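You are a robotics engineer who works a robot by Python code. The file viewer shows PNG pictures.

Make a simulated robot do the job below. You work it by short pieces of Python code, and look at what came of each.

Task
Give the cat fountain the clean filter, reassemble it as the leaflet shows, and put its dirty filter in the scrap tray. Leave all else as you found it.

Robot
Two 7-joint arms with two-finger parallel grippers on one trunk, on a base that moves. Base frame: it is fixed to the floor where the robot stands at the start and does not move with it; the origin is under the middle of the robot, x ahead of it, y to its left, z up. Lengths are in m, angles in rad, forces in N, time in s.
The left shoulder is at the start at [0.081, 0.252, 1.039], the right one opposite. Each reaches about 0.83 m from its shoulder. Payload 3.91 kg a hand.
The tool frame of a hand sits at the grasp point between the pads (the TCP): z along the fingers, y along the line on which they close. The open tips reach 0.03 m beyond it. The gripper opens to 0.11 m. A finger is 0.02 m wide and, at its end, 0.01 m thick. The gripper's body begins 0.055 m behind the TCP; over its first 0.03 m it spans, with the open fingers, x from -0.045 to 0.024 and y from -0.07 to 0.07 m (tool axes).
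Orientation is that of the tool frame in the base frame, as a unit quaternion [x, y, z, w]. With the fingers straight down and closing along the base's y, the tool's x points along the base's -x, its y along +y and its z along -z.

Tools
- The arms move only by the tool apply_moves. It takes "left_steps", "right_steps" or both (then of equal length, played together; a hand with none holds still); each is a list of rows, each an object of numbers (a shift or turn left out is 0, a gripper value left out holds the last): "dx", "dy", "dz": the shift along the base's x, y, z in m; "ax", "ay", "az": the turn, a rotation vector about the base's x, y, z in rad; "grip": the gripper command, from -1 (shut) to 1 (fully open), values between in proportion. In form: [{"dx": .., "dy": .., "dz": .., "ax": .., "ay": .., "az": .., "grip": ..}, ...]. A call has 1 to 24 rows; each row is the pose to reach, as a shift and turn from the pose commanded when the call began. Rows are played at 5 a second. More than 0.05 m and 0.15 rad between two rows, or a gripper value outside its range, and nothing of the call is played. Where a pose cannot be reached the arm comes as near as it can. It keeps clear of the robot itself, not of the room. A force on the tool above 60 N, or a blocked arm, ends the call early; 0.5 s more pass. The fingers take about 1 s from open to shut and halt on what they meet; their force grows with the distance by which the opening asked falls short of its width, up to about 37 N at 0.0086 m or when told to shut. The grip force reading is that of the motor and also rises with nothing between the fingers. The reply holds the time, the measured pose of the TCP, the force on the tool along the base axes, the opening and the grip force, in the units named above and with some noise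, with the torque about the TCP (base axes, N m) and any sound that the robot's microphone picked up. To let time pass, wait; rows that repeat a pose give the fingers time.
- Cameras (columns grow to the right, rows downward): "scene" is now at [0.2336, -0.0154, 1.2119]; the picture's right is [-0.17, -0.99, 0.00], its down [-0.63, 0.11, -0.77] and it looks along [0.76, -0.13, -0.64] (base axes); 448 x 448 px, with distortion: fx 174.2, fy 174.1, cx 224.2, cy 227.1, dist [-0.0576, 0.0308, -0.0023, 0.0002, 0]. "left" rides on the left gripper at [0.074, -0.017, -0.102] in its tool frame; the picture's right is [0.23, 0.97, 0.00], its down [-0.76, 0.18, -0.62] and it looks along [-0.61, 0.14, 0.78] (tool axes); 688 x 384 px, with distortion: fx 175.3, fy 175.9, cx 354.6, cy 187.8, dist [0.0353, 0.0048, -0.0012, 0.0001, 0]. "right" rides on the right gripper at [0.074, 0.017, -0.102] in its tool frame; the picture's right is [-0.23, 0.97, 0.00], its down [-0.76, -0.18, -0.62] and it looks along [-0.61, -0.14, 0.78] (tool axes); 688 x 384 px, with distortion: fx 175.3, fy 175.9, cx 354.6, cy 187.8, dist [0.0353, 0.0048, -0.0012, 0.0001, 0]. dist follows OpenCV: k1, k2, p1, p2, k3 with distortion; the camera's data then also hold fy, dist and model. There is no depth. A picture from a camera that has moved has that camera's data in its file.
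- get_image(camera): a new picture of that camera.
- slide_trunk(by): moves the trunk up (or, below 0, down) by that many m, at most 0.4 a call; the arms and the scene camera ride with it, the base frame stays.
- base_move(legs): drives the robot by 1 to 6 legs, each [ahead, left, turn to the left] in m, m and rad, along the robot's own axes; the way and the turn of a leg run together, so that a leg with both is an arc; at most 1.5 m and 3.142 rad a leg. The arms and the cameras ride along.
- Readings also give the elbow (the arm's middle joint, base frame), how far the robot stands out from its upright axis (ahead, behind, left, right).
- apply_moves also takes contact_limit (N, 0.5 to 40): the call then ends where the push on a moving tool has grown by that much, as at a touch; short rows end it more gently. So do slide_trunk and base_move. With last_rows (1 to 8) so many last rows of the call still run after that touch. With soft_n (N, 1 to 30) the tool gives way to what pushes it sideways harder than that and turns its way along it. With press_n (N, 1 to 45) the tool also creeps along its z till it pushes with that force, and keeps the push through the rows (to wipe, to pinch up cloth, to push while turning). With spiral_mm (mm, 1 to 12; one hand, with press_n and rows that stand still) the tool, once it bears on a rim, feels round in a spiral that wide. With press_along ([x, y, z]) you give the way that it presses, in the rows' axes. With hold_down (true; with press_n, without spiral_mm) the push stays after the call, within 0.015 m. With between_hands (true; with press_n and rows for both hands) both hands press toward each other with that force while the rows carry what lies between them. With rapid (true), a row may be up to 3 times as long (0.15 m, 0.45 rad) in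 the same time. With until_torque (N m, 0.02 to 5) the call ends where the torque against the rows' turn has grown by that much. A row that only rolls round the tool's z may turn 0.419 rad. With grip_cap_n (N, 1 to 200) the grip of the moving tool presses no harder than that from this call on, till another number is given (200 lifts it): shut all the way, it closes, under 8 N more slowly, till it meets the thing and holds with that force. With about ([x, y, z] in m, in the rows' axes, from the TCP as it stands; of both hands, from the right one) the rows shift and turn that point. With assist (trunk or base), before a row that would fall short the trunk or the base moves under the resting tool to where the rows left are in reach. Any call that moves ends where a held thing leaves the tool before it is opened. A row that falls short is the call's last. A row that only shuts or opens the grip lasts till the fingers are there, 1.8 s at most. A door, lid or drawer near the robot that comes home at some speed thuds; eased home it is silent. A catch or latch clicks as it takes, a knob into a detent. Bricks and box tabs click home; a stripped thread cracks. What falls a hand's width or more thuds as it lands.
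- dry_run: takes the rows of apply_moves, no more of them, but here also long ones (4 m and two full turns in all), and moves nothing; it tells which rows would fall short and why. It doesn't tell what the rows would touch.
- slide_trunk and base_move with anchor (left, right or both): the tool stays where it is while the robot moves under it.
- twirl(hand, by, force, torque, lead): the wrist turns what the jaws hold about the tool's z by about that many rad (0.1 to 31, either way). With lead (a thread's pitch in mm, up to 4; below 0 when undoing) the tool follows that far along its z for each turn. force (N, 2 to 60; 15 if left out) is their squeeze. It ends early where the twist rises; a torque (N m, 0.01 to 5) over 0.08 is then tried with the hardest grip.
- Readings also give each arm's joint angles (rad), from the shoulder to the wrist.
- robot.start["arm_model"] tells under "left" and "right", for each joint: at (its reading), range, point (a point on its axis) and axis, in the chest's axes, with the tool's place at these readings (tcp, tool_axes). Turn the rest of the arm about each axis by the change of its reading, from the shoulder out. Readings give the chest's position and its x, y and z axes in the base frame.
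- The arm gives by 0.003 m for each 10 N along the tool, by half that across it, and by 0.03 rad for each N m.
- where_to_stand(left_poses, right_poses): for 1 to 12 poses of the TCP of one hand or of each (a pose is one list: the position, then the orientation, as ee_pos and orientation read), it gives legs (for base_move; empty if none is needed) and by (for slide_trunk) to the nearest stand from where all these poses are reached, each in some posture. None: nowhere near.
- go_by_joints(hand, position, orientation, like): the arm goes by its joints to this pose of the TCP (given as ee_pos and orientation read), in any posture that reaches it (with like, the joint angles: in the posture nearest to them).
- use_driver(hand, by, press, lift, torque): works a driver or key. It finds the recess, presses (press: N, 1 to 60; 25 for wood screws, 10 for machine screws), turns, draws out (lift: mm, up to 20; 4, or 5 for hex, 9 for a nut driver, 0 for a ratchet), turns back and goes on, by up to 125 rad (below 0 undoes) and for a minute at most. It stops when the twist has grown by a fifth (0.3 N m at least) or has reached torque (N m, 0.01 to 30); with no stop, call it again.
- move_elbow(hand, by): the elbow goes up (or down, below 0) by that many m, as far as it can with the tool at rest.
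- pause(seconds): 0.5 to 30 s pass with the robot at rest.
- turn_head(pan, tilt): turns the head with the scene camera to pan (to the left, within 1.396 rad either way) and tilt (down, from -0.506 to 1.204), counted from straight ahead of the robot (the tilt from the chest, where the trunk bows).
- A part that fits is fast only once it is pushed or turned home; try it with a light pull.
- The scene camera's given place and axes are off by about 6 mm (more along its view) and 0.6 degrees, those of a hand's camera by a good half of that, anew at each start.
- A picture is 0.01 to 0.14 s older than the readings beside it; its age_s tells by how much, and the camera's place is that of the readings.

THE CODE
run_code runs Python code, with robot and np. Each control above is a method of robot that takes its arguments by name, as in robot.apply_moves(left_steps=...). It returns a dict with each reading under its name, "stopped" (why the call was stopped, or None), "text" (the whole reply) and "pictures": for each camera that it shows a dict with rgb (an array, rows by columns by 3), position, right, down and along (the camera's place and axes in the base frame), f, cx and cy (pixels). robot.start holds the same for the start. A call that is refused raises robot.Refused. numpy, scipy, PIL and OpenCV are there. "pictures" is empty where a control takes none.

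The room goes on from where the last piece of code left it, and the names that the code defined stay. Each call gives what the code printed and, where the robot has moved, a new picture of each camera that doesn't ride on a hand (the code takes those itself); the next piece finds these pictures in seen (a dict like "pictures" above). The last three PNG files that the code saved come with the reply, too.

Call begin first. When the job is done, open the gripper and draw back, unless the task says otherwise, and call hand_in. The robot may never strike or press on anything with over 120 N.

Request:
begin()

```text
The code runs in /workdir/runs/start0.
time_s: 0.0
left_ee_pos: [0.3954, 0.1745, 1.1145]
left_orientation: [-0.001, 1.0, 0.0, 0.001]
left_force: [0.9, 0.0, -0.2]
left_moment: [0.02, -0.05, 0.0]
left_grip_width: 0.1098
left_finger_force: 0.0
left_joint angles: [2.569, 0.679, -1.206, 1.911, 2.131, -2.011, 1.422]
left_elbow: [0.3314, 0.4387, 1.1602]
right_ee_pos: [0.459, -0.1508, 1.1398]
right_orientation: [0.001, 1.0, 0.0, 0.0]
right_force: [-1.0, -0.4, -0.3]
right_moment: [0.01, -0.04, 0.03]
right_grip_width: 0.1097
right_finger_force: 0.0
right_joint angles: [2.649, 0.539, -1.337, 1.607, -1.087, 2.011, -1.913]
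right_elbow: [0.3407, -0.3987, 1.1869]
trunk travel left (down, up): [-0.3, 0.214]
robot x, y, heading: [-0.0013, -0.0022, -0.002]
stands out: [0.506, 0.316, 0.512, 0.471]
chest position: [0.0638, 0.0007, 1.05]
chest axes: [[0.8328, 0.0, -0.5536], [0.0, 1.0, 0.0], [0.5536, 0.0, 0.8328]]
head pan, tilt: [-0.173, 0.693]
at 0 s; pictures: scene
```

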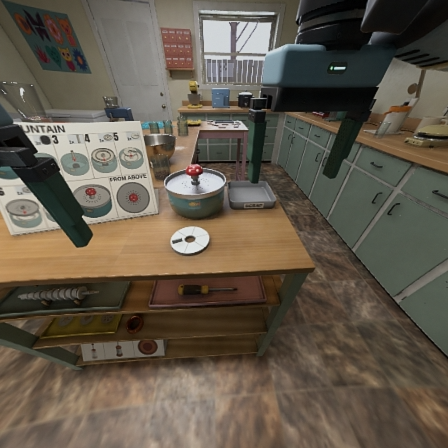

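```python
from PIL import Image
import cv2, json
print({k:v for k,v in robot.start.items() if k not in ('pictures','text')})
def save(p,name,s=2):
    im=Image.fromarray(p['rgb']); im=im.resize((int(im.width*s),int(im.height*s)),Image.LANCZOS); im.save(name)
P={}
for c in ['scene','left','right']:
    r=robot.get_image(camera=c)
    p=r['pictures'][c]; P[c]=p
    print(c,{k:v for k,v in p.items() if k!='rgb'})
    save(p,c+'.png',2 if c!='scene' else 2.5)
```

```text
{'stopped': None, 'time_s': 0.0, 'left_ee_pos': [0.3954, 0.1745, 1.1145], 'left_orientation': [-0.001, 1.0, 0.0, 0.001], 'left_force': [0.9, 0.0, -0.2], 'left_moment': [0.02, -0.05, 0.0], 'left_grip_width': 0.1098, 'left_finger_force': 0.0, 'left_joint angles': [2.569, 0.679, -1.206, 1.911, 2.131, -2.011, 1.422], 'left_elbow': [0.3314, 0.4387, 1.1602], 'right_ee_pos': [0.459, -0.1508, 1.1398], 'right_orientation': [0.001, 1.0, 0.0, 0.0], 'right_force': [-1.0, -0.4, -0.3], 'right_moment': [0.01, -0.04, 0.03], 'right_grip_width': 0.1097, 'right_finger_force': 0.0, 'right_joint angles': [2.649, 0.539, -1.337, 1.607, -1.087, 2.011, -1.913], 'right_elbow': [0.3407, -0.3987, 1.1869], 'trunk travel left (down, up)': [-0.3, 0.214], 'robot x, y, heading': [-0.0013, -0.0022, -0.002], 'stands out': [0.506, 0.316, 0.512, 0.471], 'chest position': [0.0638, 0.0007, 1.05], 'chest axes': [[0.8328, 0.0, -0.5536], [0.0, 1.0, 0.0], [0.5536, 0.0, 0.8328]], 'head pan, tilt': [-0.173, 0.693], 'arm_model': {'left': {'at': [2.5686, 0.67963, -1.20567, 1.91096, 2.13052, -2.0101, 1.42262], 'range': [[-1.15192, 2.96706], [-0.40143, 2.56563], [-2.56563, 2.56563], [0.03491, 2.51327], [-2.86234, 2.86234], [-2.00713, 2.00713], [-3.00197, 3.00197]], 'point': [[0.02, 0.182, 0.0], [0.02, 0.252, 0.0], [0.0621, 0.3148, 0.0653], [0.1609, 0.4394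, 0.2381], [0.1609, 0.3619, 0.3057], [0.1351, 0.1751, 0.3954], [0.1655, 0.175, 0.3496]], 'axis': [[0.0, -1.0, 0.0], [-0.8403, 0.0, 0.5422], [-0.4217, -0.6285, -0.6535], [0.9066, -0.2777, -0.3179], [0.1234, 0.8946, -0.4295], [-0.8234, -0.1493, -0.5475], [-0.5538, 0.0008, 0.8327]], 'slides': [False, False, False, False, False, False, False], 'tcp': [0.2403, 0.1749, 0.2372], 'tool_axes': [[-0.8327, -0.0016, -0.5538], [-0.0009, 1.0, -0.0016], [0.5538, -0.0008, -0.8327]]}, 'right': {'at': [2.64889, 0.54018, -1.33692, 1.6078, -1.08734, 2.00992, -1.91271], 'range': [[-1.15192, 2.96706], [-0.40143, 2.56563], [-2.56563, 2.56563], [0.03491, 2.51327], [-2.86234, 2.86234], [-2.00713, 2.00713], [-3.00197, 3.00197]], 'point': [[0.02, -0.182, 0.0], [0.02, -0.252, 0.0], [0.0605, -0.3033, 0.0754], [0.156, -0.3981, 0.268], [0.1699, -0.3288, 0.3426], [0.1735, -0.1507, 0.4516], [0.204, -0.1507, 0.4058]], 'axis': [[0.0, -1.0, 0.0], [0.8811, 0.0, -0.473], [0.4056, -0.5143, 0.7556], [-0.9135, -0.1987, 0.3551], [0.0174, 0.8527, 0.5221], [-0.7846, 0.3353, -0.5215], [0.5536, 0.0, -0.8328]], 'slides': [False, False, False, False, False, False, False], 'tcp': [0.2787, -0.1507, 0.2934], 'tool_axes': [[-0.8328, 0.0001, -0.5536], [0.0001, 1.0, 0.0], [0.5536, 0.0, -0.8328]]}}}
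scene {'position': array([ 0.2336, -0.0154,  1.2119]), 'right': array([-0.1716, -0.9852,  0.    ]), 'down': array([-0.6295,  0.1096, -0.7692]), 'along': array([ 0.7578, -0.132 , -0.639 ]), 'f': 174.2, 'cx': 224.2, 'cy': 227.1, 'fy': 174.1, 'dist': array([-0.0576,  0.0308, -0.0023,  0.0002,  0.    ]), 'model': 'radial', 'age_s': 0.049}
left {'position': array([0.3217, 0.1578, 1.2165]), 'right': array([-0.2285,  0.9736, -0.0014]), 'down': array([0.7617, 0.1796, 0.6225]), 'along': array([ 0.6063,  0.1412, -0.7826]), 'f': 175.3, 'cx': 354.6, 'cy': 187.8, 'fy': 175.9, 'dist': array([ 0.0353,  0.0048, -0.0012,  0.0001,  0.    ]), 'model': 'radial', 'age_s': 0.042}
right {'position': array([ 0.386 , -0.1327,  1.2425]), 'right': array([0.2279, 0.9737, 0.0011]), 'down': array([ 0.7615, -0.1788,  0.623 ]), 'along': array([ 0.6069, -0.1412, -0.7822]), 'f': 175.3, 'cx': 354.6, 'cy': 187.8, 'fy': 175.9, 'dist': array([ 0.0353,  0.0048, -0.0012,  0.0001,  0.    ]), 'model': 'radial', 'age_s': 0.043}
at 0 s; pictures: scene.png, left.png, right.png
```

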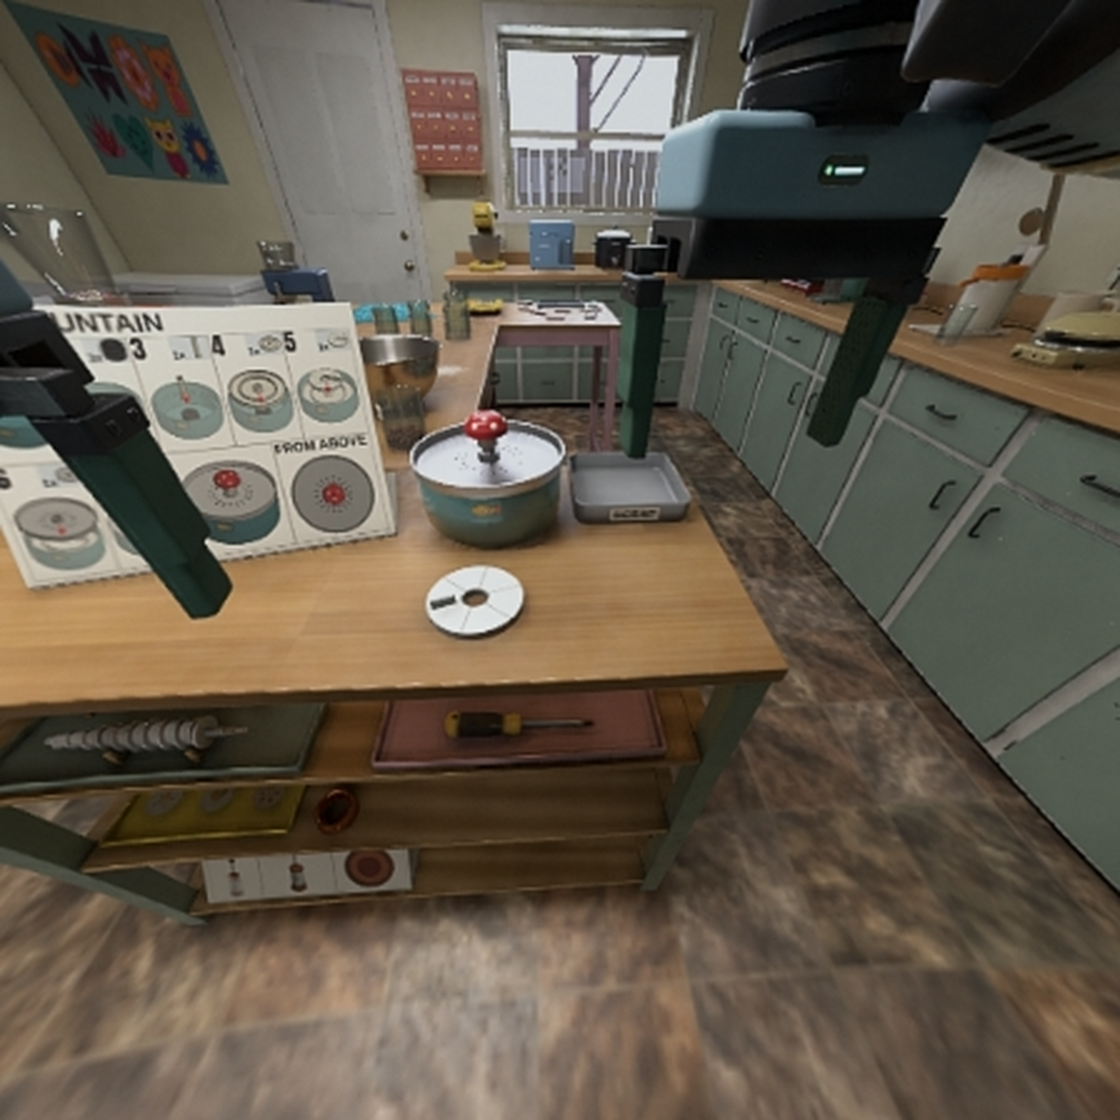

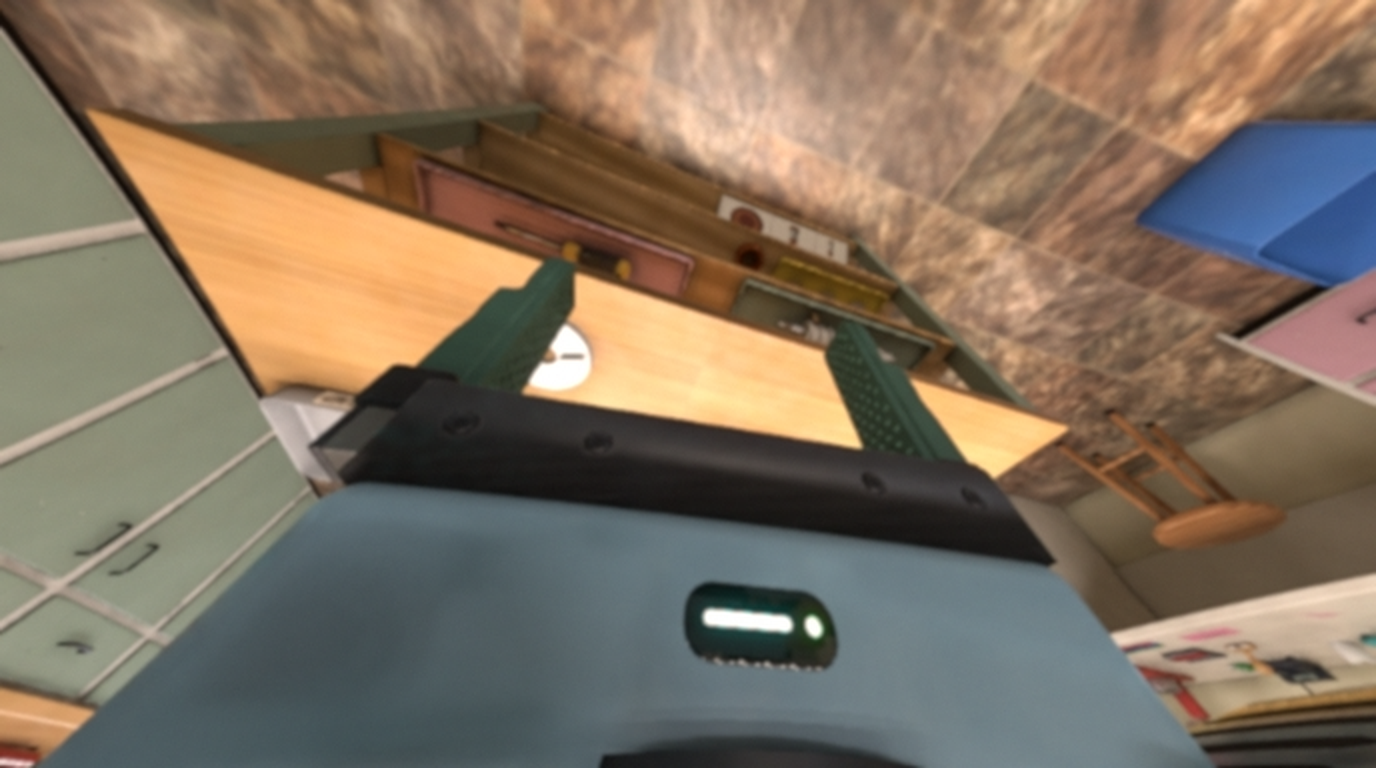

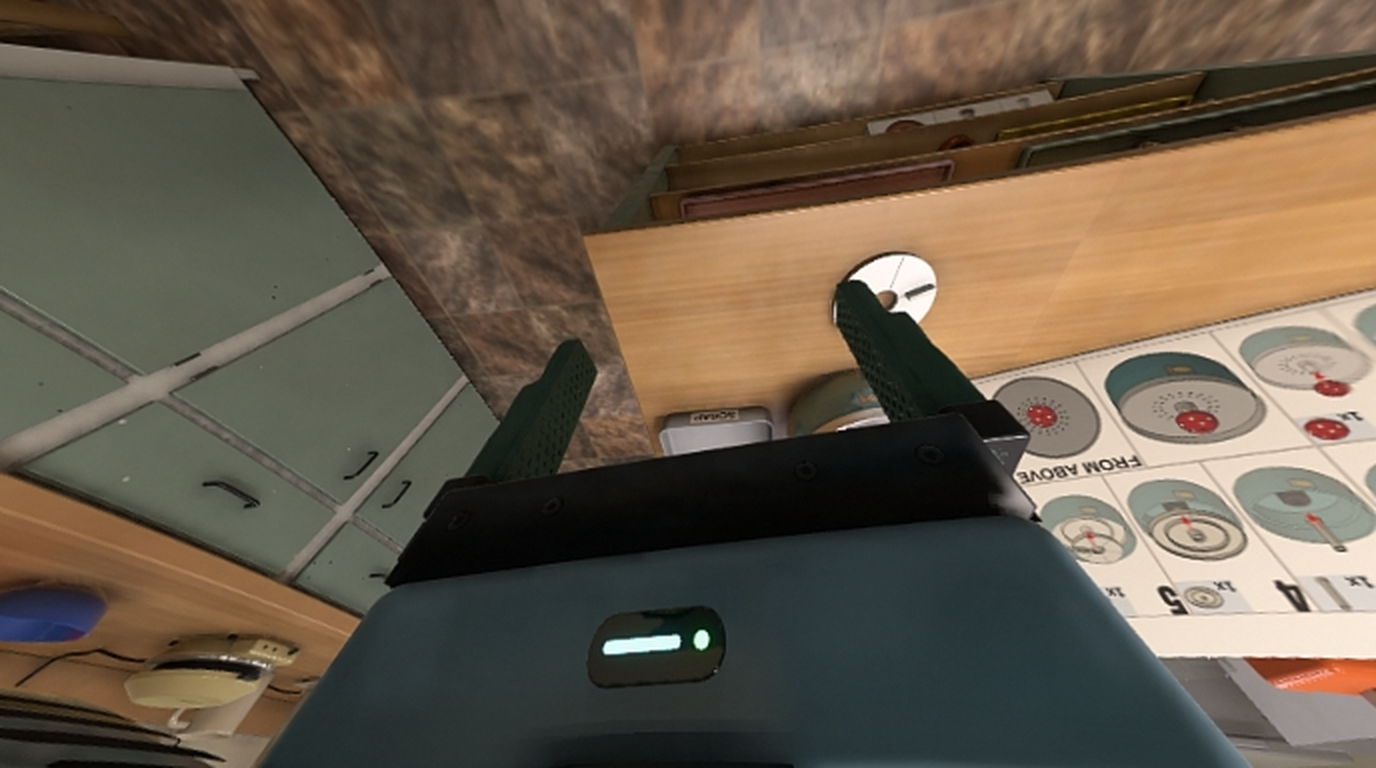

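```python
from scipy.spatial.transform import Rotation as R
def K(p): return np.array([[p['f'],0,p['cx']],[0,p['fy'],p['cy']],[0,0,1.]])
def ray(p,u,v):
    x,y=cv2.undistortPointsIter(np.array([[[u,v]]],float),K(p),np.array(p['dist'],float),None,None,(3,100,1e-9))[0,0]
    d=x*np.array(p['right'])+y*np.array(p['down'])+np.array(p['along'])
    return np.array(p['position']),d/np.linalg.norm(d)
def onz(p,u,v,z):
    o,d=ray(p,u,v); return o+d*(z-o[2])/d[2]
def tri(obs):
    A=np.zeros((3,3));b=np.zeros(3);rs=[]
    for p,u,v in obs:
        o,d=ray(p,u,v);M=np.eye(3)-np.outer(d,d);A+=M;b+=M@o;rs.append((o,M))
    X=np.linalg.solve(A,b)
    return X,[round(float(np.linalg.norm(M@(X-o))),4) for o,M in rs]
def proj(p,X):
    X=np.atleast_2d(np.array(X,float))-np.array(p['position'])
    C=np.stack([X@np.array(p['right']),X@np.array(p['down']),X@np.array(p['along'])],1)
    return cv2.projectPoints(C,np.zeros(3),np.zeros(3),K(p),np.array(p['dist'],float))[0][:,0]
def crop(p,name,box,s=4):
    im=Image.fromarray(p['rgb']).crop(box); im=im.resize((int(im.width*s),int(im.height*s)),Image.BICUBIC); im.save(name)
np.set_printoptions(precision=4,suppress=True)
print(tri([(P['scene'],190,239),(P['right'],443,149.5),(P['left'],274,178)]))
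print(tri([(P['scene'],786/2.5,671/2.5),(P['right'],584/2,236/2),(P['left'],89/2,110/2)]))
crop(P['scene'],'a.png',(0,100,300,280),4.5)
```

```text
(array([0.6126, 0.0222, 0.8638]), [0.003, 0.0041, 0.0016])
(array([ 0.465 , -0.2923,  0.8511]), [0.0055, 0.0079, 0.0054])
at 0 s; pictures: a.png
```

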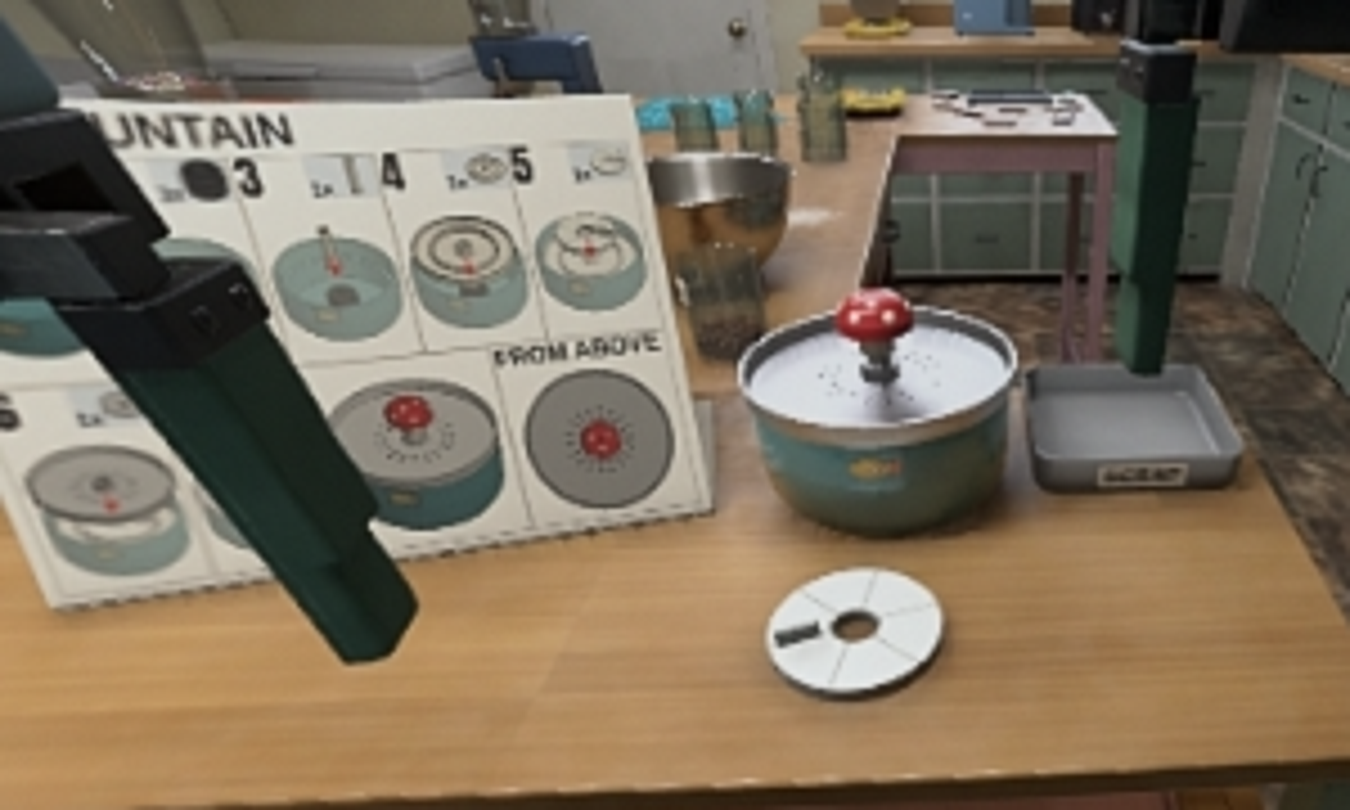

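```python
p=P['scene']
for n,(u,v) in dict(lbr=(397,535),lbl=(28,588),fount=(490,547),trayL=(578,523),trayR=(686,520),edgeL=(0,708),corner=(786,671)).items():
    print(n,onz(p,u/2.5,v/2.5,0.855))
S={}
def upd(r):
    global S
    S={**S,**{k:v for k,v in r.items() if k not in('pictures',)}}
    return r
upd(robot.start)
def pose(h): return np.array(S[h+'_ee_pos']),R.from_quat(S[h+'_orientation'])
def rows_to(h,pos=None,rot=None,grip=None,step=0.04,astep=0.12,n=None):
    p0,r0=pose(h)
    d=np.zeros(3) if pos is None else np.array(pos,float)-p0
    a=np.zeros(3) if rot is None else (rot*r0.inv()).as_rotvec()
    if n is None: n=max(1,int(np.ceil(np.linalg.norm(d)/step)),int(np.ceil(np.linalg.norm(a)/astep)))
    out=[]
    for i in range(1,n+1):
        f=i/n
        row=dict(dx=d[0]*f,dy=d[1]*f,dz=d[2]*f,ax=a[0]*f,ay=a[1]*f,az=a[2]*f)
        if grip is not None: row['grip']=grip
        out.append({k:float(v) for k,v in row.items()})
    return out
def rep(h,r=None):
    p,q=pose(h)
    print(h,'pos',p,'z',q.as_matrix()[:,2].round(3),'y',q.as_matrix()[:,1].round(3),'F',S[h+'_force'],'M',S[h+'_moment'],'w',S[h+'_grip_width'],'gf',S[h+'_finger_force'],'stop',S.get('stopped'))
def go(h,pos=None,rot=None,grip=None,step=0.04,astep=0.12,quiet=False,**kw):
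    rows=rows_to(h,pos,rot,grip,step,astep)
    while len(rows)>24:
        r=upd(robot.apply_moves(**{h+'_steps':rows[:24]},**kw))
        if r['stopped']: rep(h); return r
        rows=rows_to(h,pos,rot,grip,step,astep)
    r=upd(robot.apply_moves(**{h+'_steps':rows},**kw))
    if not quiet or r['stopped']: rep(h)
    for k in r:
        if 'sound' in k or 'heard' in k: print(k,r[k])
    return r
def dry(h,pos=None,rot=None):
    r=robot.dry_run(**{h+'_steps':rows_to(h,pos,rot,n=6)}); print(r['text']); return r
def img(c):
    r=robot.get_image(camera=c); return r['pictures'][c]
DOWN=R.from_quat([0,1,0,0])
def RZ(deg): return R.from_euler('z',deg,degrees=True)
def RY(deg): return R.from_euler('y',deg,degrees=True)
def RX(deg): return R.from_euler('x',deg,degrees=True)
r=go('left',[0.30,0.42,1.12],DOWN)
print(r['text'])
r=upd(robot.turn_head(pan=0.4,tilt=0.5))
p=img('scene'); crop(p,'a.png',(60,100,360,330),4.5)
```

```text
lbr [0.7682 0.1274 0.855 ]
lbl [0.7278 0.5626 0.855 ]
fount [ 0.7169 -0.0021  0.855 ]
trayL [ 0.7535 -0.132   0.855 ]
trayR [ 0.734  -0.2917  0.855 ]
edgeL [0.5432 0.4572 0.855 ]
corner [ 0.4564 -0.2854  0.855 ]
left pos [0.3445 0.3126 1.1174] z [ 0.    -0.004 -1.   ] y [-0.002  1.    -0.004] F [0.1, 0.0, 0.4] M [0.0, -0.05, 0.02] w 0.1098 gf 0.1 stop None
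time_s: 1.3
left_ee_pos: [0.3445, 0.3126, 1.1174]
left_orientation: [-0.001, 1.0, -0.002, 0.0]
left_force: [0.1, 0.0, 0.4]
left_moment: [0.0, -0.05, 0.02]
left_grip_width: 0.1098
left_finger_force: 0.1
left_joint angles: [2.939, 1.136, -1.548, 2.061, 2.257, -2.019, 1.094]
left_elbow: [0.2, 0.5411, 1.1562]
left hand out of reach, approached as far as the arm can: row 4 (row 4: joint 1, 6 at its end (1 is at the shoulder); short by 0.006 m and 0.0 rad)
right_ee_pos: [0.4593, -0.151, 1.1398]
right_orientation: [0.001, 1.0, 0.0, 0.0]
right_force: [-0.5, 0.0, -0.1]
right_moment: [0.03, 0.0, -0.01]
right_grip_width: 0.1097
right_finger_force: 0.0
right_joint angles: [2.651, 0.539, -1.335, 1.606, -1.086, 2.012, -1.913]
right_elbow: [0.3425, -0.4007, 1.1863]
left joints allow a turn about the tool's z of: [4.014, -1.92]
trunk travel left (down, up): [-0.3, 0.214]
robot x, y, heading: [-0.0013, -0.0022, -0.002]
stands out: [0.506, 0.316, 0.609, 0.471]
chest position: [0.0647, 0.0007, 1.0492]
chest axes: [[0.8322, 0.0, -0.5545], [0.0001, 1.0, 0.0001], [0.5545, -0.0001, 0.8322]]
head pan, tilt: [-0.173, 0.693]
at 3 s; pictures: scene, a.png
```

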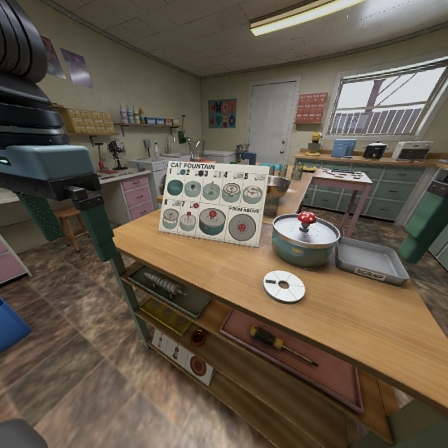

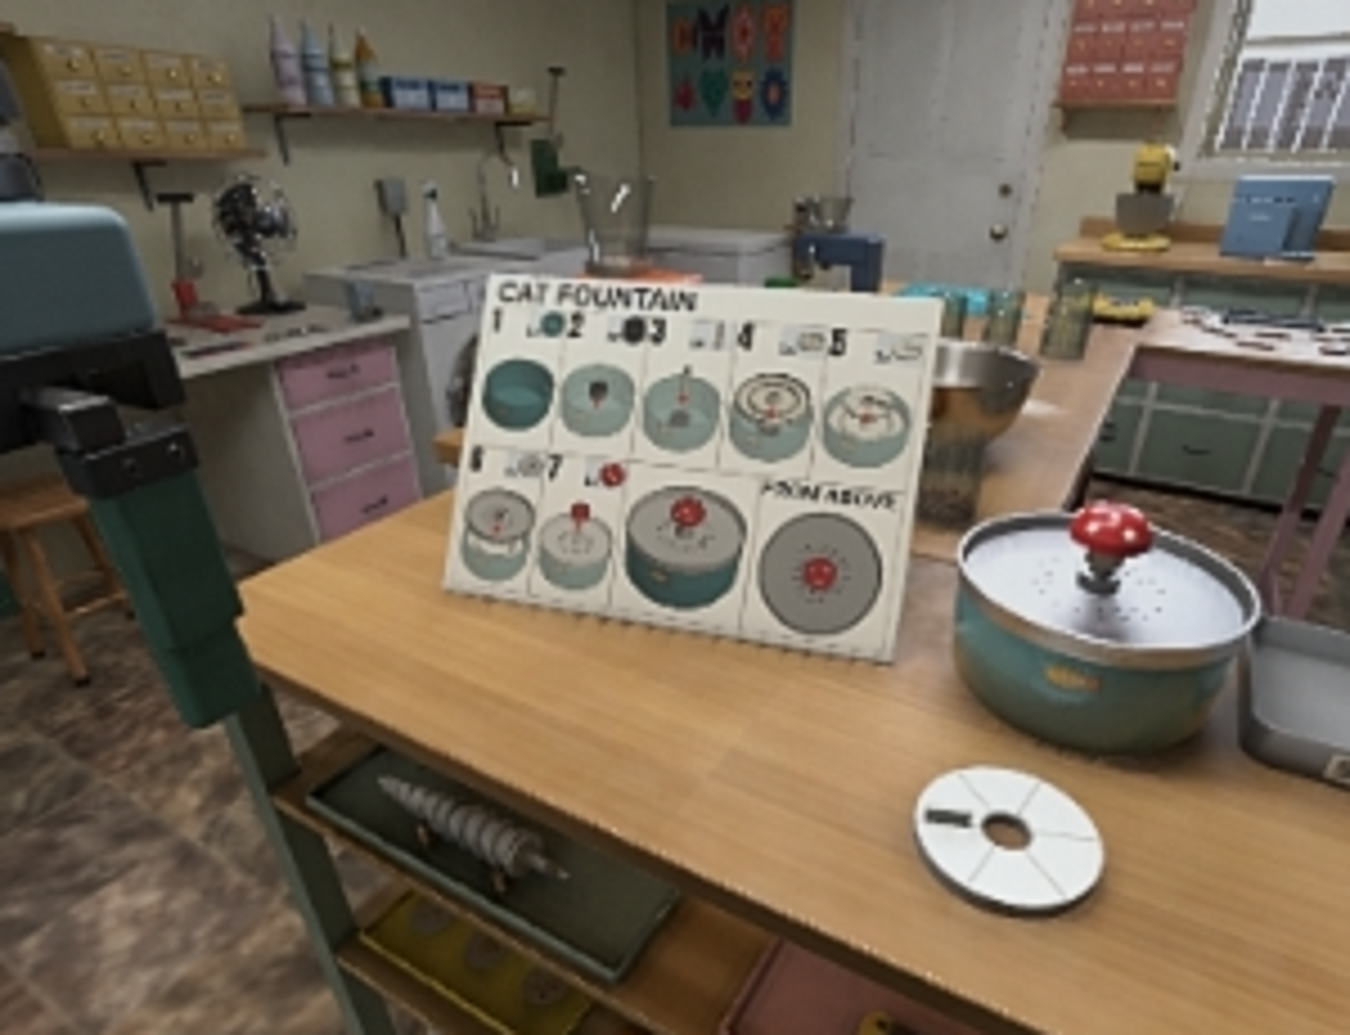

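```python
p2=img('scene')
print(tri([(P['scene'],485/2.5,425/2.5),(p2,60+1110/4.5,100+530/4.5)]))
q=DOWN.as_quat().tolist()
for poses in ([[0.8,0,0.95]+q,[0.8,0,1.1]+q,[0.81,-0.22,0.92]+q,[0.61,0.02,0.885]+q,[0.6,-0.18,0.89]+q],):
    r=robot.where_to_stand(right_poses=poses); print(r['text'])
r=upd(robot.turn_head(pan=0.0,tilt=1.2))
p=img('scene'); save(p,'a.png',2)
print(r['text'])
```

```text
(array([ 0.7828, -0.0127,  0.9974]), [0.0018, 0.0018])
legs: [[0.225, 0.15, 0.0], [0.0, 0.0, 0.262]]
by: 0.0
time_s: 4.1
left_ee_pos: [0.3444, 0.3123, 1.1176]
left_orientation: [-0.002, 1.0, 0.0, 0.0]
left_force: [-0.1, 0.2, 0.0]
left_moment: [-0.03, 0.03, 0.0]
left_grip_width: 0.1098
left_finger_force: 0.0
left_joint angles: [2.937, 1.133, -1.546, 2.059, 2.257, -2.021, 1.098]
left_elbow: [0.1978, 0.5398, 1.1567]
right_ee_pos: [0.459, -0.1508, 1.1398]
right_orientation: [0.001, 1.0, 0.0, 0.0]
right_force: [-0.1, 0.5, 0.1]
right_moment: [0.01, 0.0, -0.03]
right_grip_width: 0.1097
right_finger_force: 0.0
right_joint angles: [2.651, 0.539, -1.337, 1.606, -1.087, 2.012, -1.913]
right_elbow: [0.3425, -0.4007, 1.1863]
trunk travel left (down, up): [-0.3, 0.214]
robot x, y, heading: [-0.0013, -0.0022, -0.002]
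stands out: [0.506, 0.316, 0.608, 0.471]
chest position: [0.0645, 0.0008, 1.0492]
chest axes: [[0.8324, 0.0, -0.5542], [0.0, 1.0, 0.0], [0.5542, 0.0, 0.8324]]
head pan, tilt: [0.051, 1.114]
cut short: leg 1
at 4 s; pictures: scene, a.png
```

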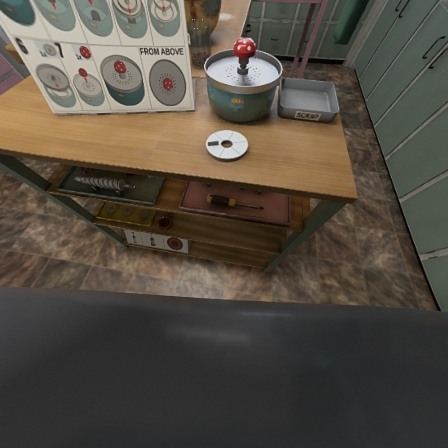

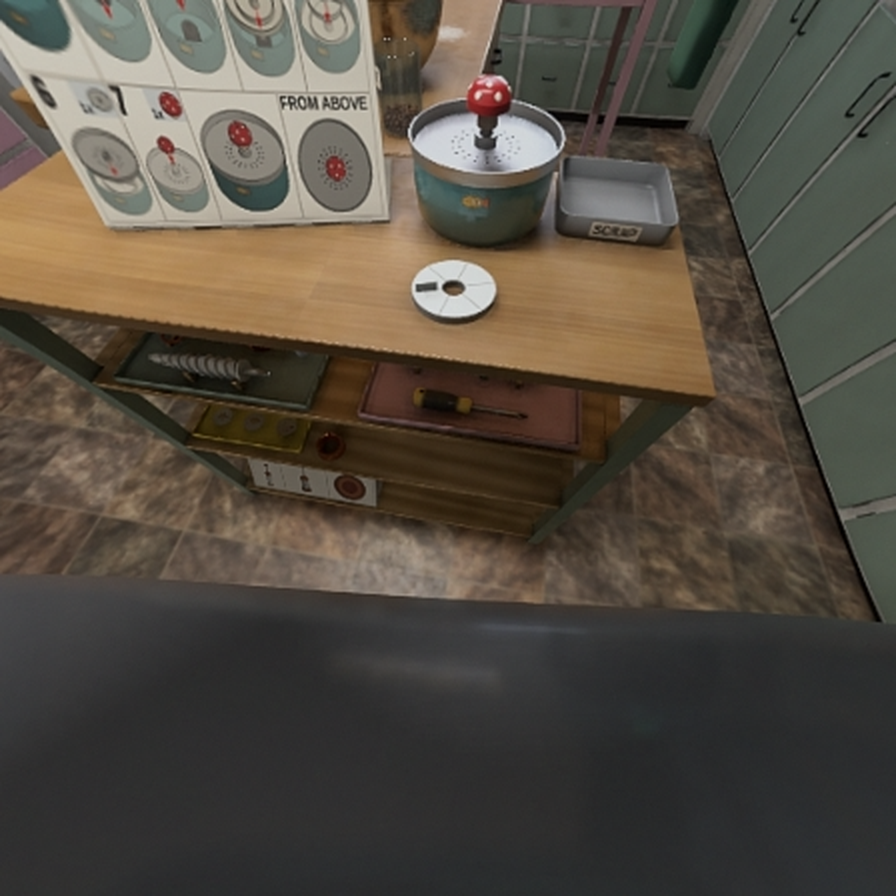

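```python
r=upd(robot.turn_head(pan=0.0,tilt=0.7))
for c in ['left','right']:
    for u in (150,250,350,450,550):
        print(c,u,onz(P[c],u,0,0.0),onz(P[c],u,0,0.3))
dry('right',[0.44,-0.15,1.10],RY(25)*DOWN)
```

```text
left 150 [ 0.4178 -0.7814  0.    ] [ 0.3941 -0.5498  0.3   ]
left 250 [ 0.2938 -0.3507  0.    ] [ 0.3007 -0.2253  0.3   ]
left 350 [0.1796 0.1006 0.    ] [0.2147 0.1147 0.3   ]
left 450 [0.08   0.5555 0.    ] [0.1396 0.4574 0.3   ]
left 550 [-0.0018  0.9969  0.    ] [0.078 0.79  0.3  ]
right 150 [ 0.0498 -1.0313  0.    ] [ 0.131  -0.8143  0.3   ]
right 250 [ 0.1314 -0.5822  0.    ] [ 0.1929 -0.4737  0.3   ]
right 350 [ 0.2315 -0.118   0.    ] [ 0.2688 -0.1215  0.3   ]
right 450 [0.3467 0.3439 0.    ] [0.3562 0.2288 0.3   ]
right 550 [0.4724 0.7861 0.    ] [0.4516 0.5642 0.3   ]
every row is in reach
at 5 s; pictures: scene
```

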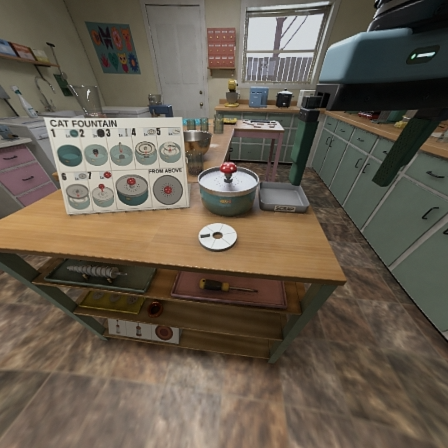

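```python
go('right',[0.44,-0.15,1.10],RY(28)*DOWN)
p=img('right'); save(p,'a.png',2); Pb=p
```

```text
right pos [ 0.4386 -0.1494  1.1007] z [-0.466 -0.    -0.885] y [-0.002  1.     0.   ] F [-0.1, -0.9, 1.5] M [0.02, -0.01, 0.02] w 0.1097 gf 0.0 stop None
at 7 s; pictures: scene, a.png
```

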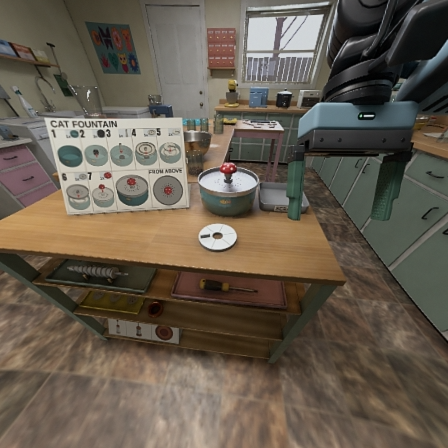

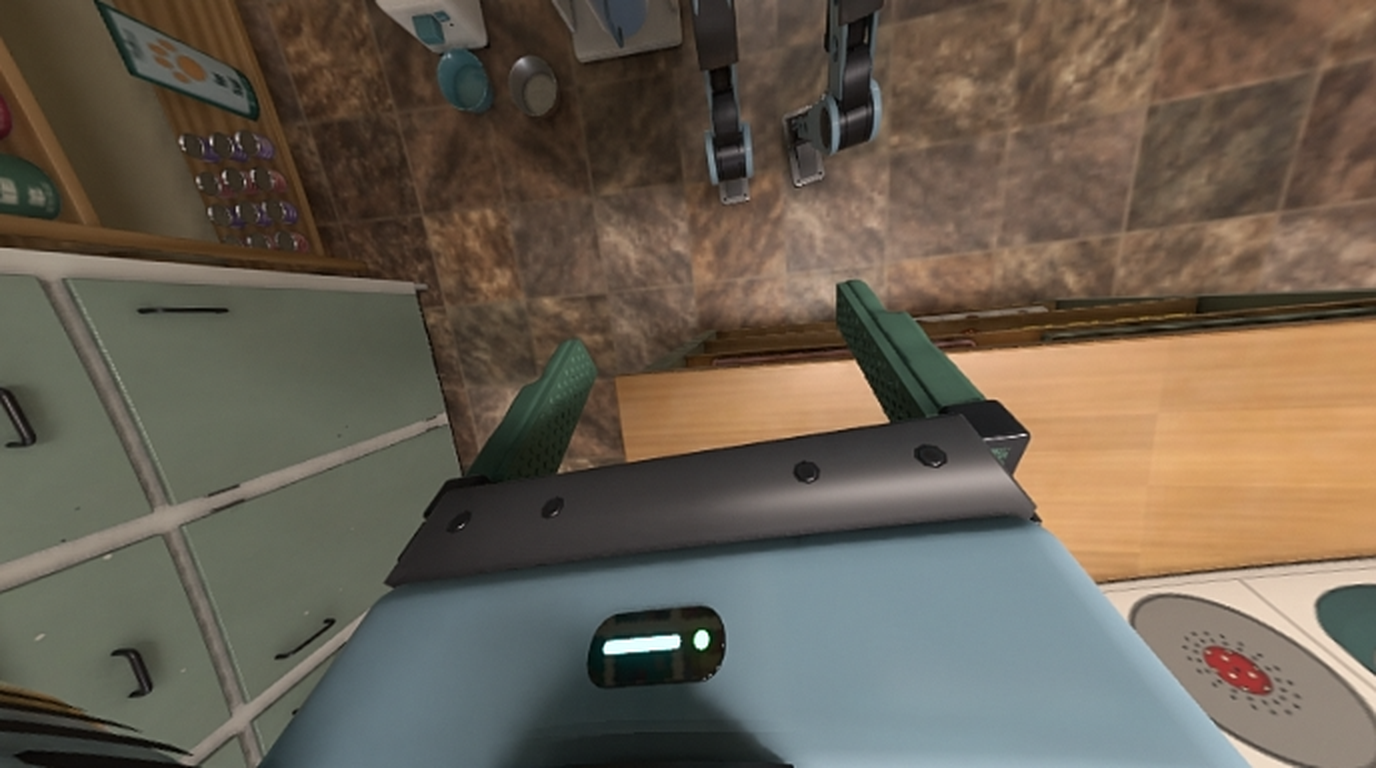

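```python
print('toe',onz(Pb,735/2,203/2,0.02),onz(Pb,808/2,186/2,0.02))
for z in (0.3,0.4,0.5): print('knee',z,onz(Pb,730/2,186/2,z),onz(Pb,850/2,152/2,z))
print('corner',tri([(P['scene'],786/2.5,671/2.5),(P['right'],584/2,236/2),(P['left'],89/2,110/2),(Pb,617/2,377/2)]))
go('right',[0.44,-0.17,1.13],DOWN)
q=DOWN.as_quat().tolist()
for name,poses in dict(f=[[0.785,-0.01,0.93]+q,[0.785,-0.01,1.08]+q],ft=[[0.785,-0.01,0.93]+q,[0.785,-0.01,1.08]+q,[0.8,-0.2,0.92]+q]).items():
    r=robot.where_to_stand(right_poses=poses); print(name,r['text'])
```

```text
toe [ 0.106 -0.113  0.02 ] [0.1118 0.1123 0.02  ]
knee 0.3 [ 0.1401 -0.1221  0.3   ] [0.1377 0.155  0.3   ]
knee 0.4 [ 0.1705 -0.1231  0.4   ] [0.1684 0.124  0.4   ]
knee 0.5 [ 0.2009 -0.1241  0.5   ] [0.1991 0.0931 0.5   ]
corner (array([ 0.4664, -0.2914,  0.8507]), [0.0062, 0.0064, 0.007, 0.0049])
right pos [ 0.4396 -0.1697  1.1289] z [-0.004 -0.002 -1.   ] y [-0.002  1.    -0.002] F [0.2, 0.2, 0.2] M [0.0, 0.01, -0.03] w 0.1097 gf 0.0 stop None
f legs: [[0.225, 0.225, 0.0]]
by: 0.1
ft legs: [[0.225, 0.15, 0.0], [0.0, 0.0, 0.262]]
by: 0.0
at 8 s; pictures: scene
```

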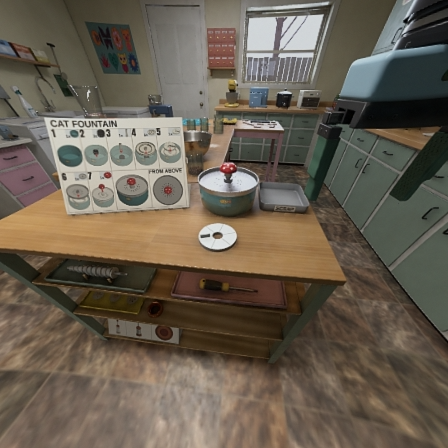

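```python
r=upd(robot.base_move(legs=[[0.22,0.12,0.0]]))
print(r['text'])
p=img('scene'); Ps2=p; crop(p,'a.png',(20,80,380,330),3.5)
```

```text
time_s: 10.3
left_ee_pos: [0.5602, 0.4341, 1.118]
left_orientation: [-0.003, 1.0, -0.001, -0.001]
left_force: [0.6, -0.5, 0.1]
left_moment: [-0.01, 0.02, -0.03]
left_grip_width: 0.1098
left_finger_force: 0.0
left_joint angles: [2.936, 1.133, -1.548, 2.061, 2.257, -2.021, 1.096]
left_elbow: [0.4174, 0.6622, 1.1572]
right_ee_pos: [0.6593, -0.0476, 1.1275]
right_orientation: [-0.003, 1.0, -0.002, -0.002]
right_force: [0.6, 0.3, -0.1]
right_moment: [-0.01, -0.01, -0.01]
right_grip_width: 0.1097
right_finger_force: 0.0
right_joint angles: [2.84, 0.637, -1.599, 1.716, -0.955, 1.854, -1.983]
right_elbow: [0.5186, -0.3039, 1.2146]
trunk travel left (down, up): [-0.3, 0.215]
robot x, y, heading: [0.2168, 0.1195, 0.002]
stands out: [0.491, 0.315, 0.608, 0.491]
chest position: [0.2805, 0.1214, 1.0499]
chest axes: [[0.8323, 0.0034, -0.5543], [-0.0042, 1.0, -0.0002], [0.5542, 0.0025, 0.8324]]
head pan, tilt: [-0.002, 0.7]
at 10 s; pictures: scene, a.png
```

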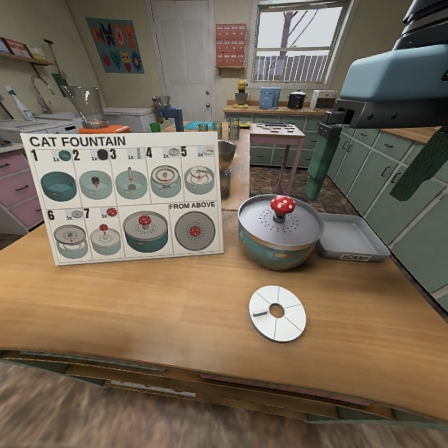

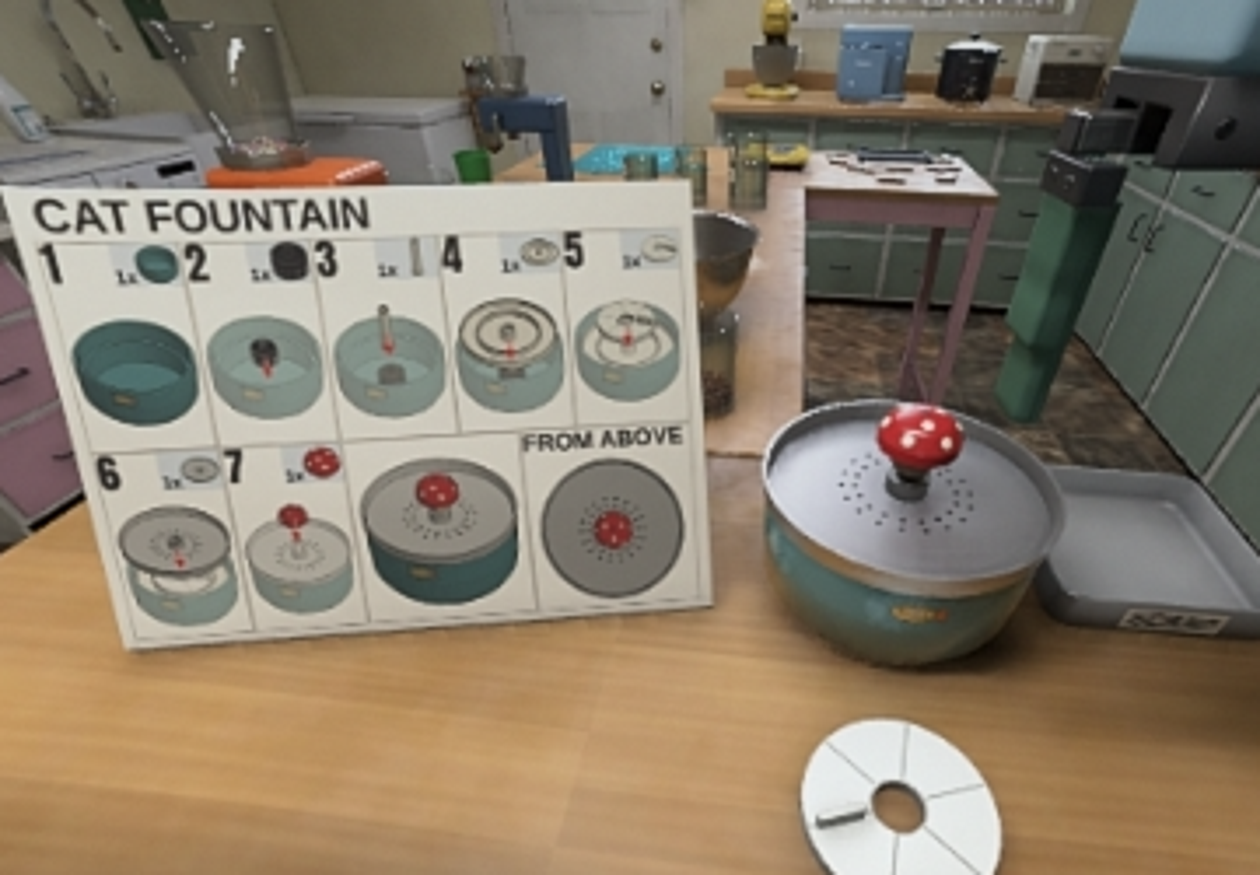

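```python
def c2(u,v,box,s): return box[0]+(u+0.5)/s-0.5, box[1]+(v+0.5)/s-0.5
B=(20,80,380,330)
print('top right',tri([(Ps2,*c2(690,181,B,3.5)),(P['scene'],*c2(633,95,(0,100),4.5))]))
print('bot right',tri([(Ps2,*c2(714,606,B,3.5)),(P['scene'],*c2(713,514,(0,100),4.5))]))
print('bot left',tri([(Ps2,*c2(126,651,B,3.5)),(P['scene'],*c2(50,608,(0,100),4.5))]))
print('mush',tri([(Ps2,*c2(921,437,B,3.5)),(P['scene'],*c2(874,315,(0,100),4.5))]))
print('filter',tri([(Ps2,*c2(898,806,B,3.5)),(P['scene'],*c2(855,625,(0,100),4.5))]))
dry('right',[0.70,0.2,1.03],RZ(10)*RY(-35)*DOWN)
```

```text
top right (array([0.9032, 0.1395, 1.1241]), [0.0011, 0.0011])
bot right (array([0.7567, 0.125 , 0.8651]), [0.0019, 0.0019])
bot left (array([0.7056, 0.5346, 0.8726]), [0.0015, 0.0015])
mush (array([ 0.7888, -0.0122,  0.9969]), [0.0014, 0.0014])
filter (array([0.6043, 0.02  , 0.8712]), [0.0001, 0.0001])
every row is in reach
at 10 s; pictures: scene
```

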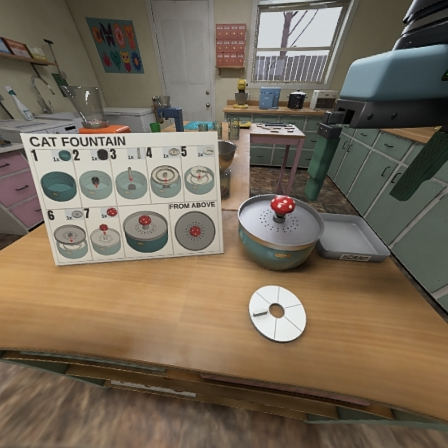

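```python
go('right',[0.68,0.08,1.12],RZ(10)*RY(-30)*DOWN)
go('right',[0.75,0.21,1.08],RZ(10)*RY(-42)*DOWN)
p=img('right'); Pl1=p
Image.fromarray(p['rgb'][::-1,::-1]).resize((1376,768),Image.LANCZOS).save('a.png')
```

```text
right pos [0.6795 0.083  1.1219] z [ 0.495  0.084 -0.865] y [-0.174  0.985 -0.004] F [0.4, -0.6, -0.5] M [0.02, 0.01, -0.02] w 0.1097 gf 0.1 stop None
right pos [0.7512 0.2074 1.0773] z [ 0.651  0.118 -0.75 ] y [-0.172  0.985  0.005] F [-0.5, -0.3, -0.3] M [-0.01, -0.01, -0.01] w 0.1097 gf 0.1 stop None
at 13 s; pictures: scene, a.png
```

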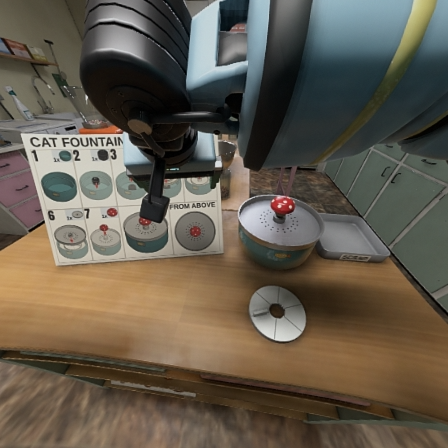

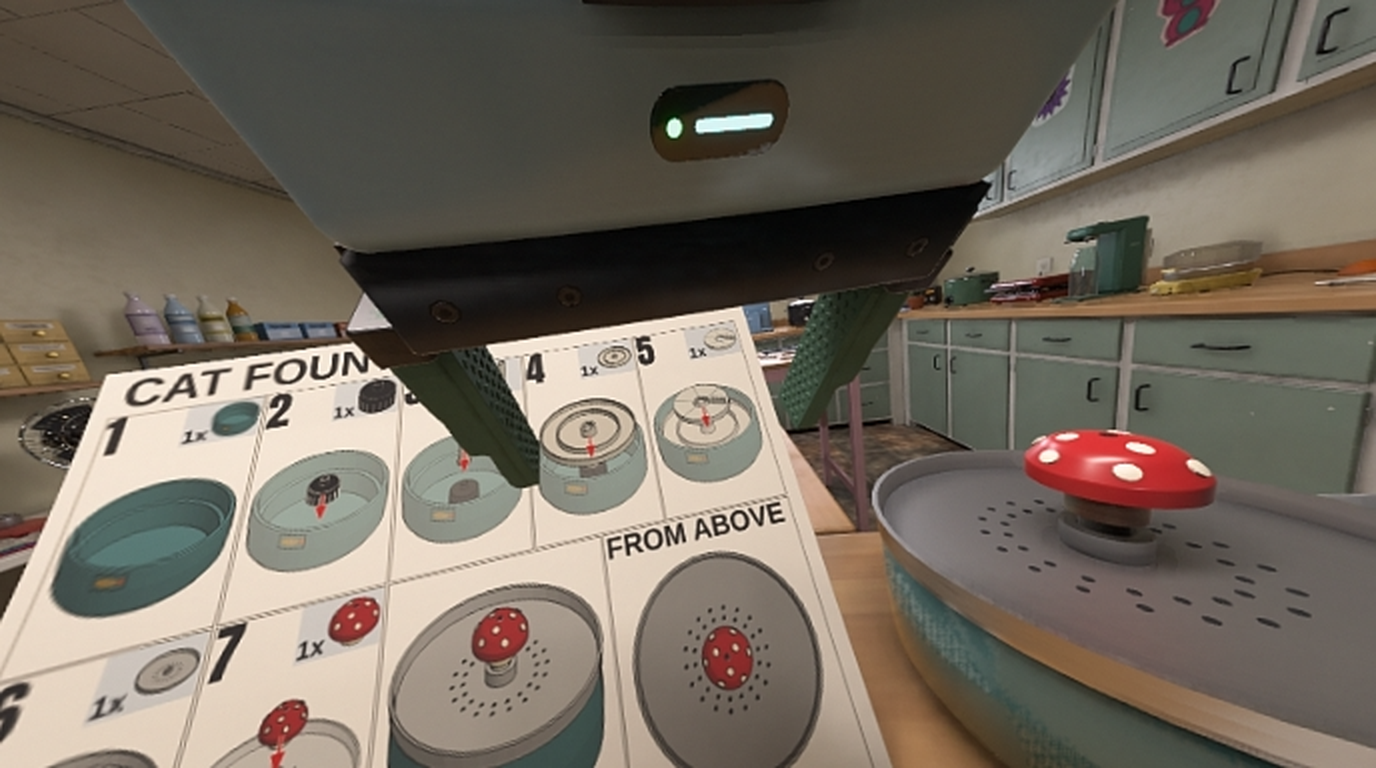

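```python
def cropf(p,name,box,s=4):
    im=Image.fromarray(p['rgb'][::-1,::-1]).crop(box); im=im.resize((int(im.width*s),int(im.height*s)),Image.BICUBIC); im.save(name)
cropf(Pl1,'a.png',(255,150,400,270),8)
cropf(Pl1,'b.png',(430,190,688,384),5)
go('right',[0.775,0.19,1.10],RZ(10)*RY(-22)*DOWN)
p=img('right'); Pl2=p
Image.fromarray(p['rgb'][::-1,::-1]).resize((1376,768),Image.LANCZOS).save('c.png')
```

```text
right pos [0.7751 0.1899 1.1008] z [ 0.378  0.071 -0.923] y [-0.177  0.984  0.003] F [0.2, 0.4, 0.7] M [0.01, -0.01, -0.01] w 0.1097 gf 0.2 stop None
at 14 s; pictures: scene, a.png, b.png, c.png
```

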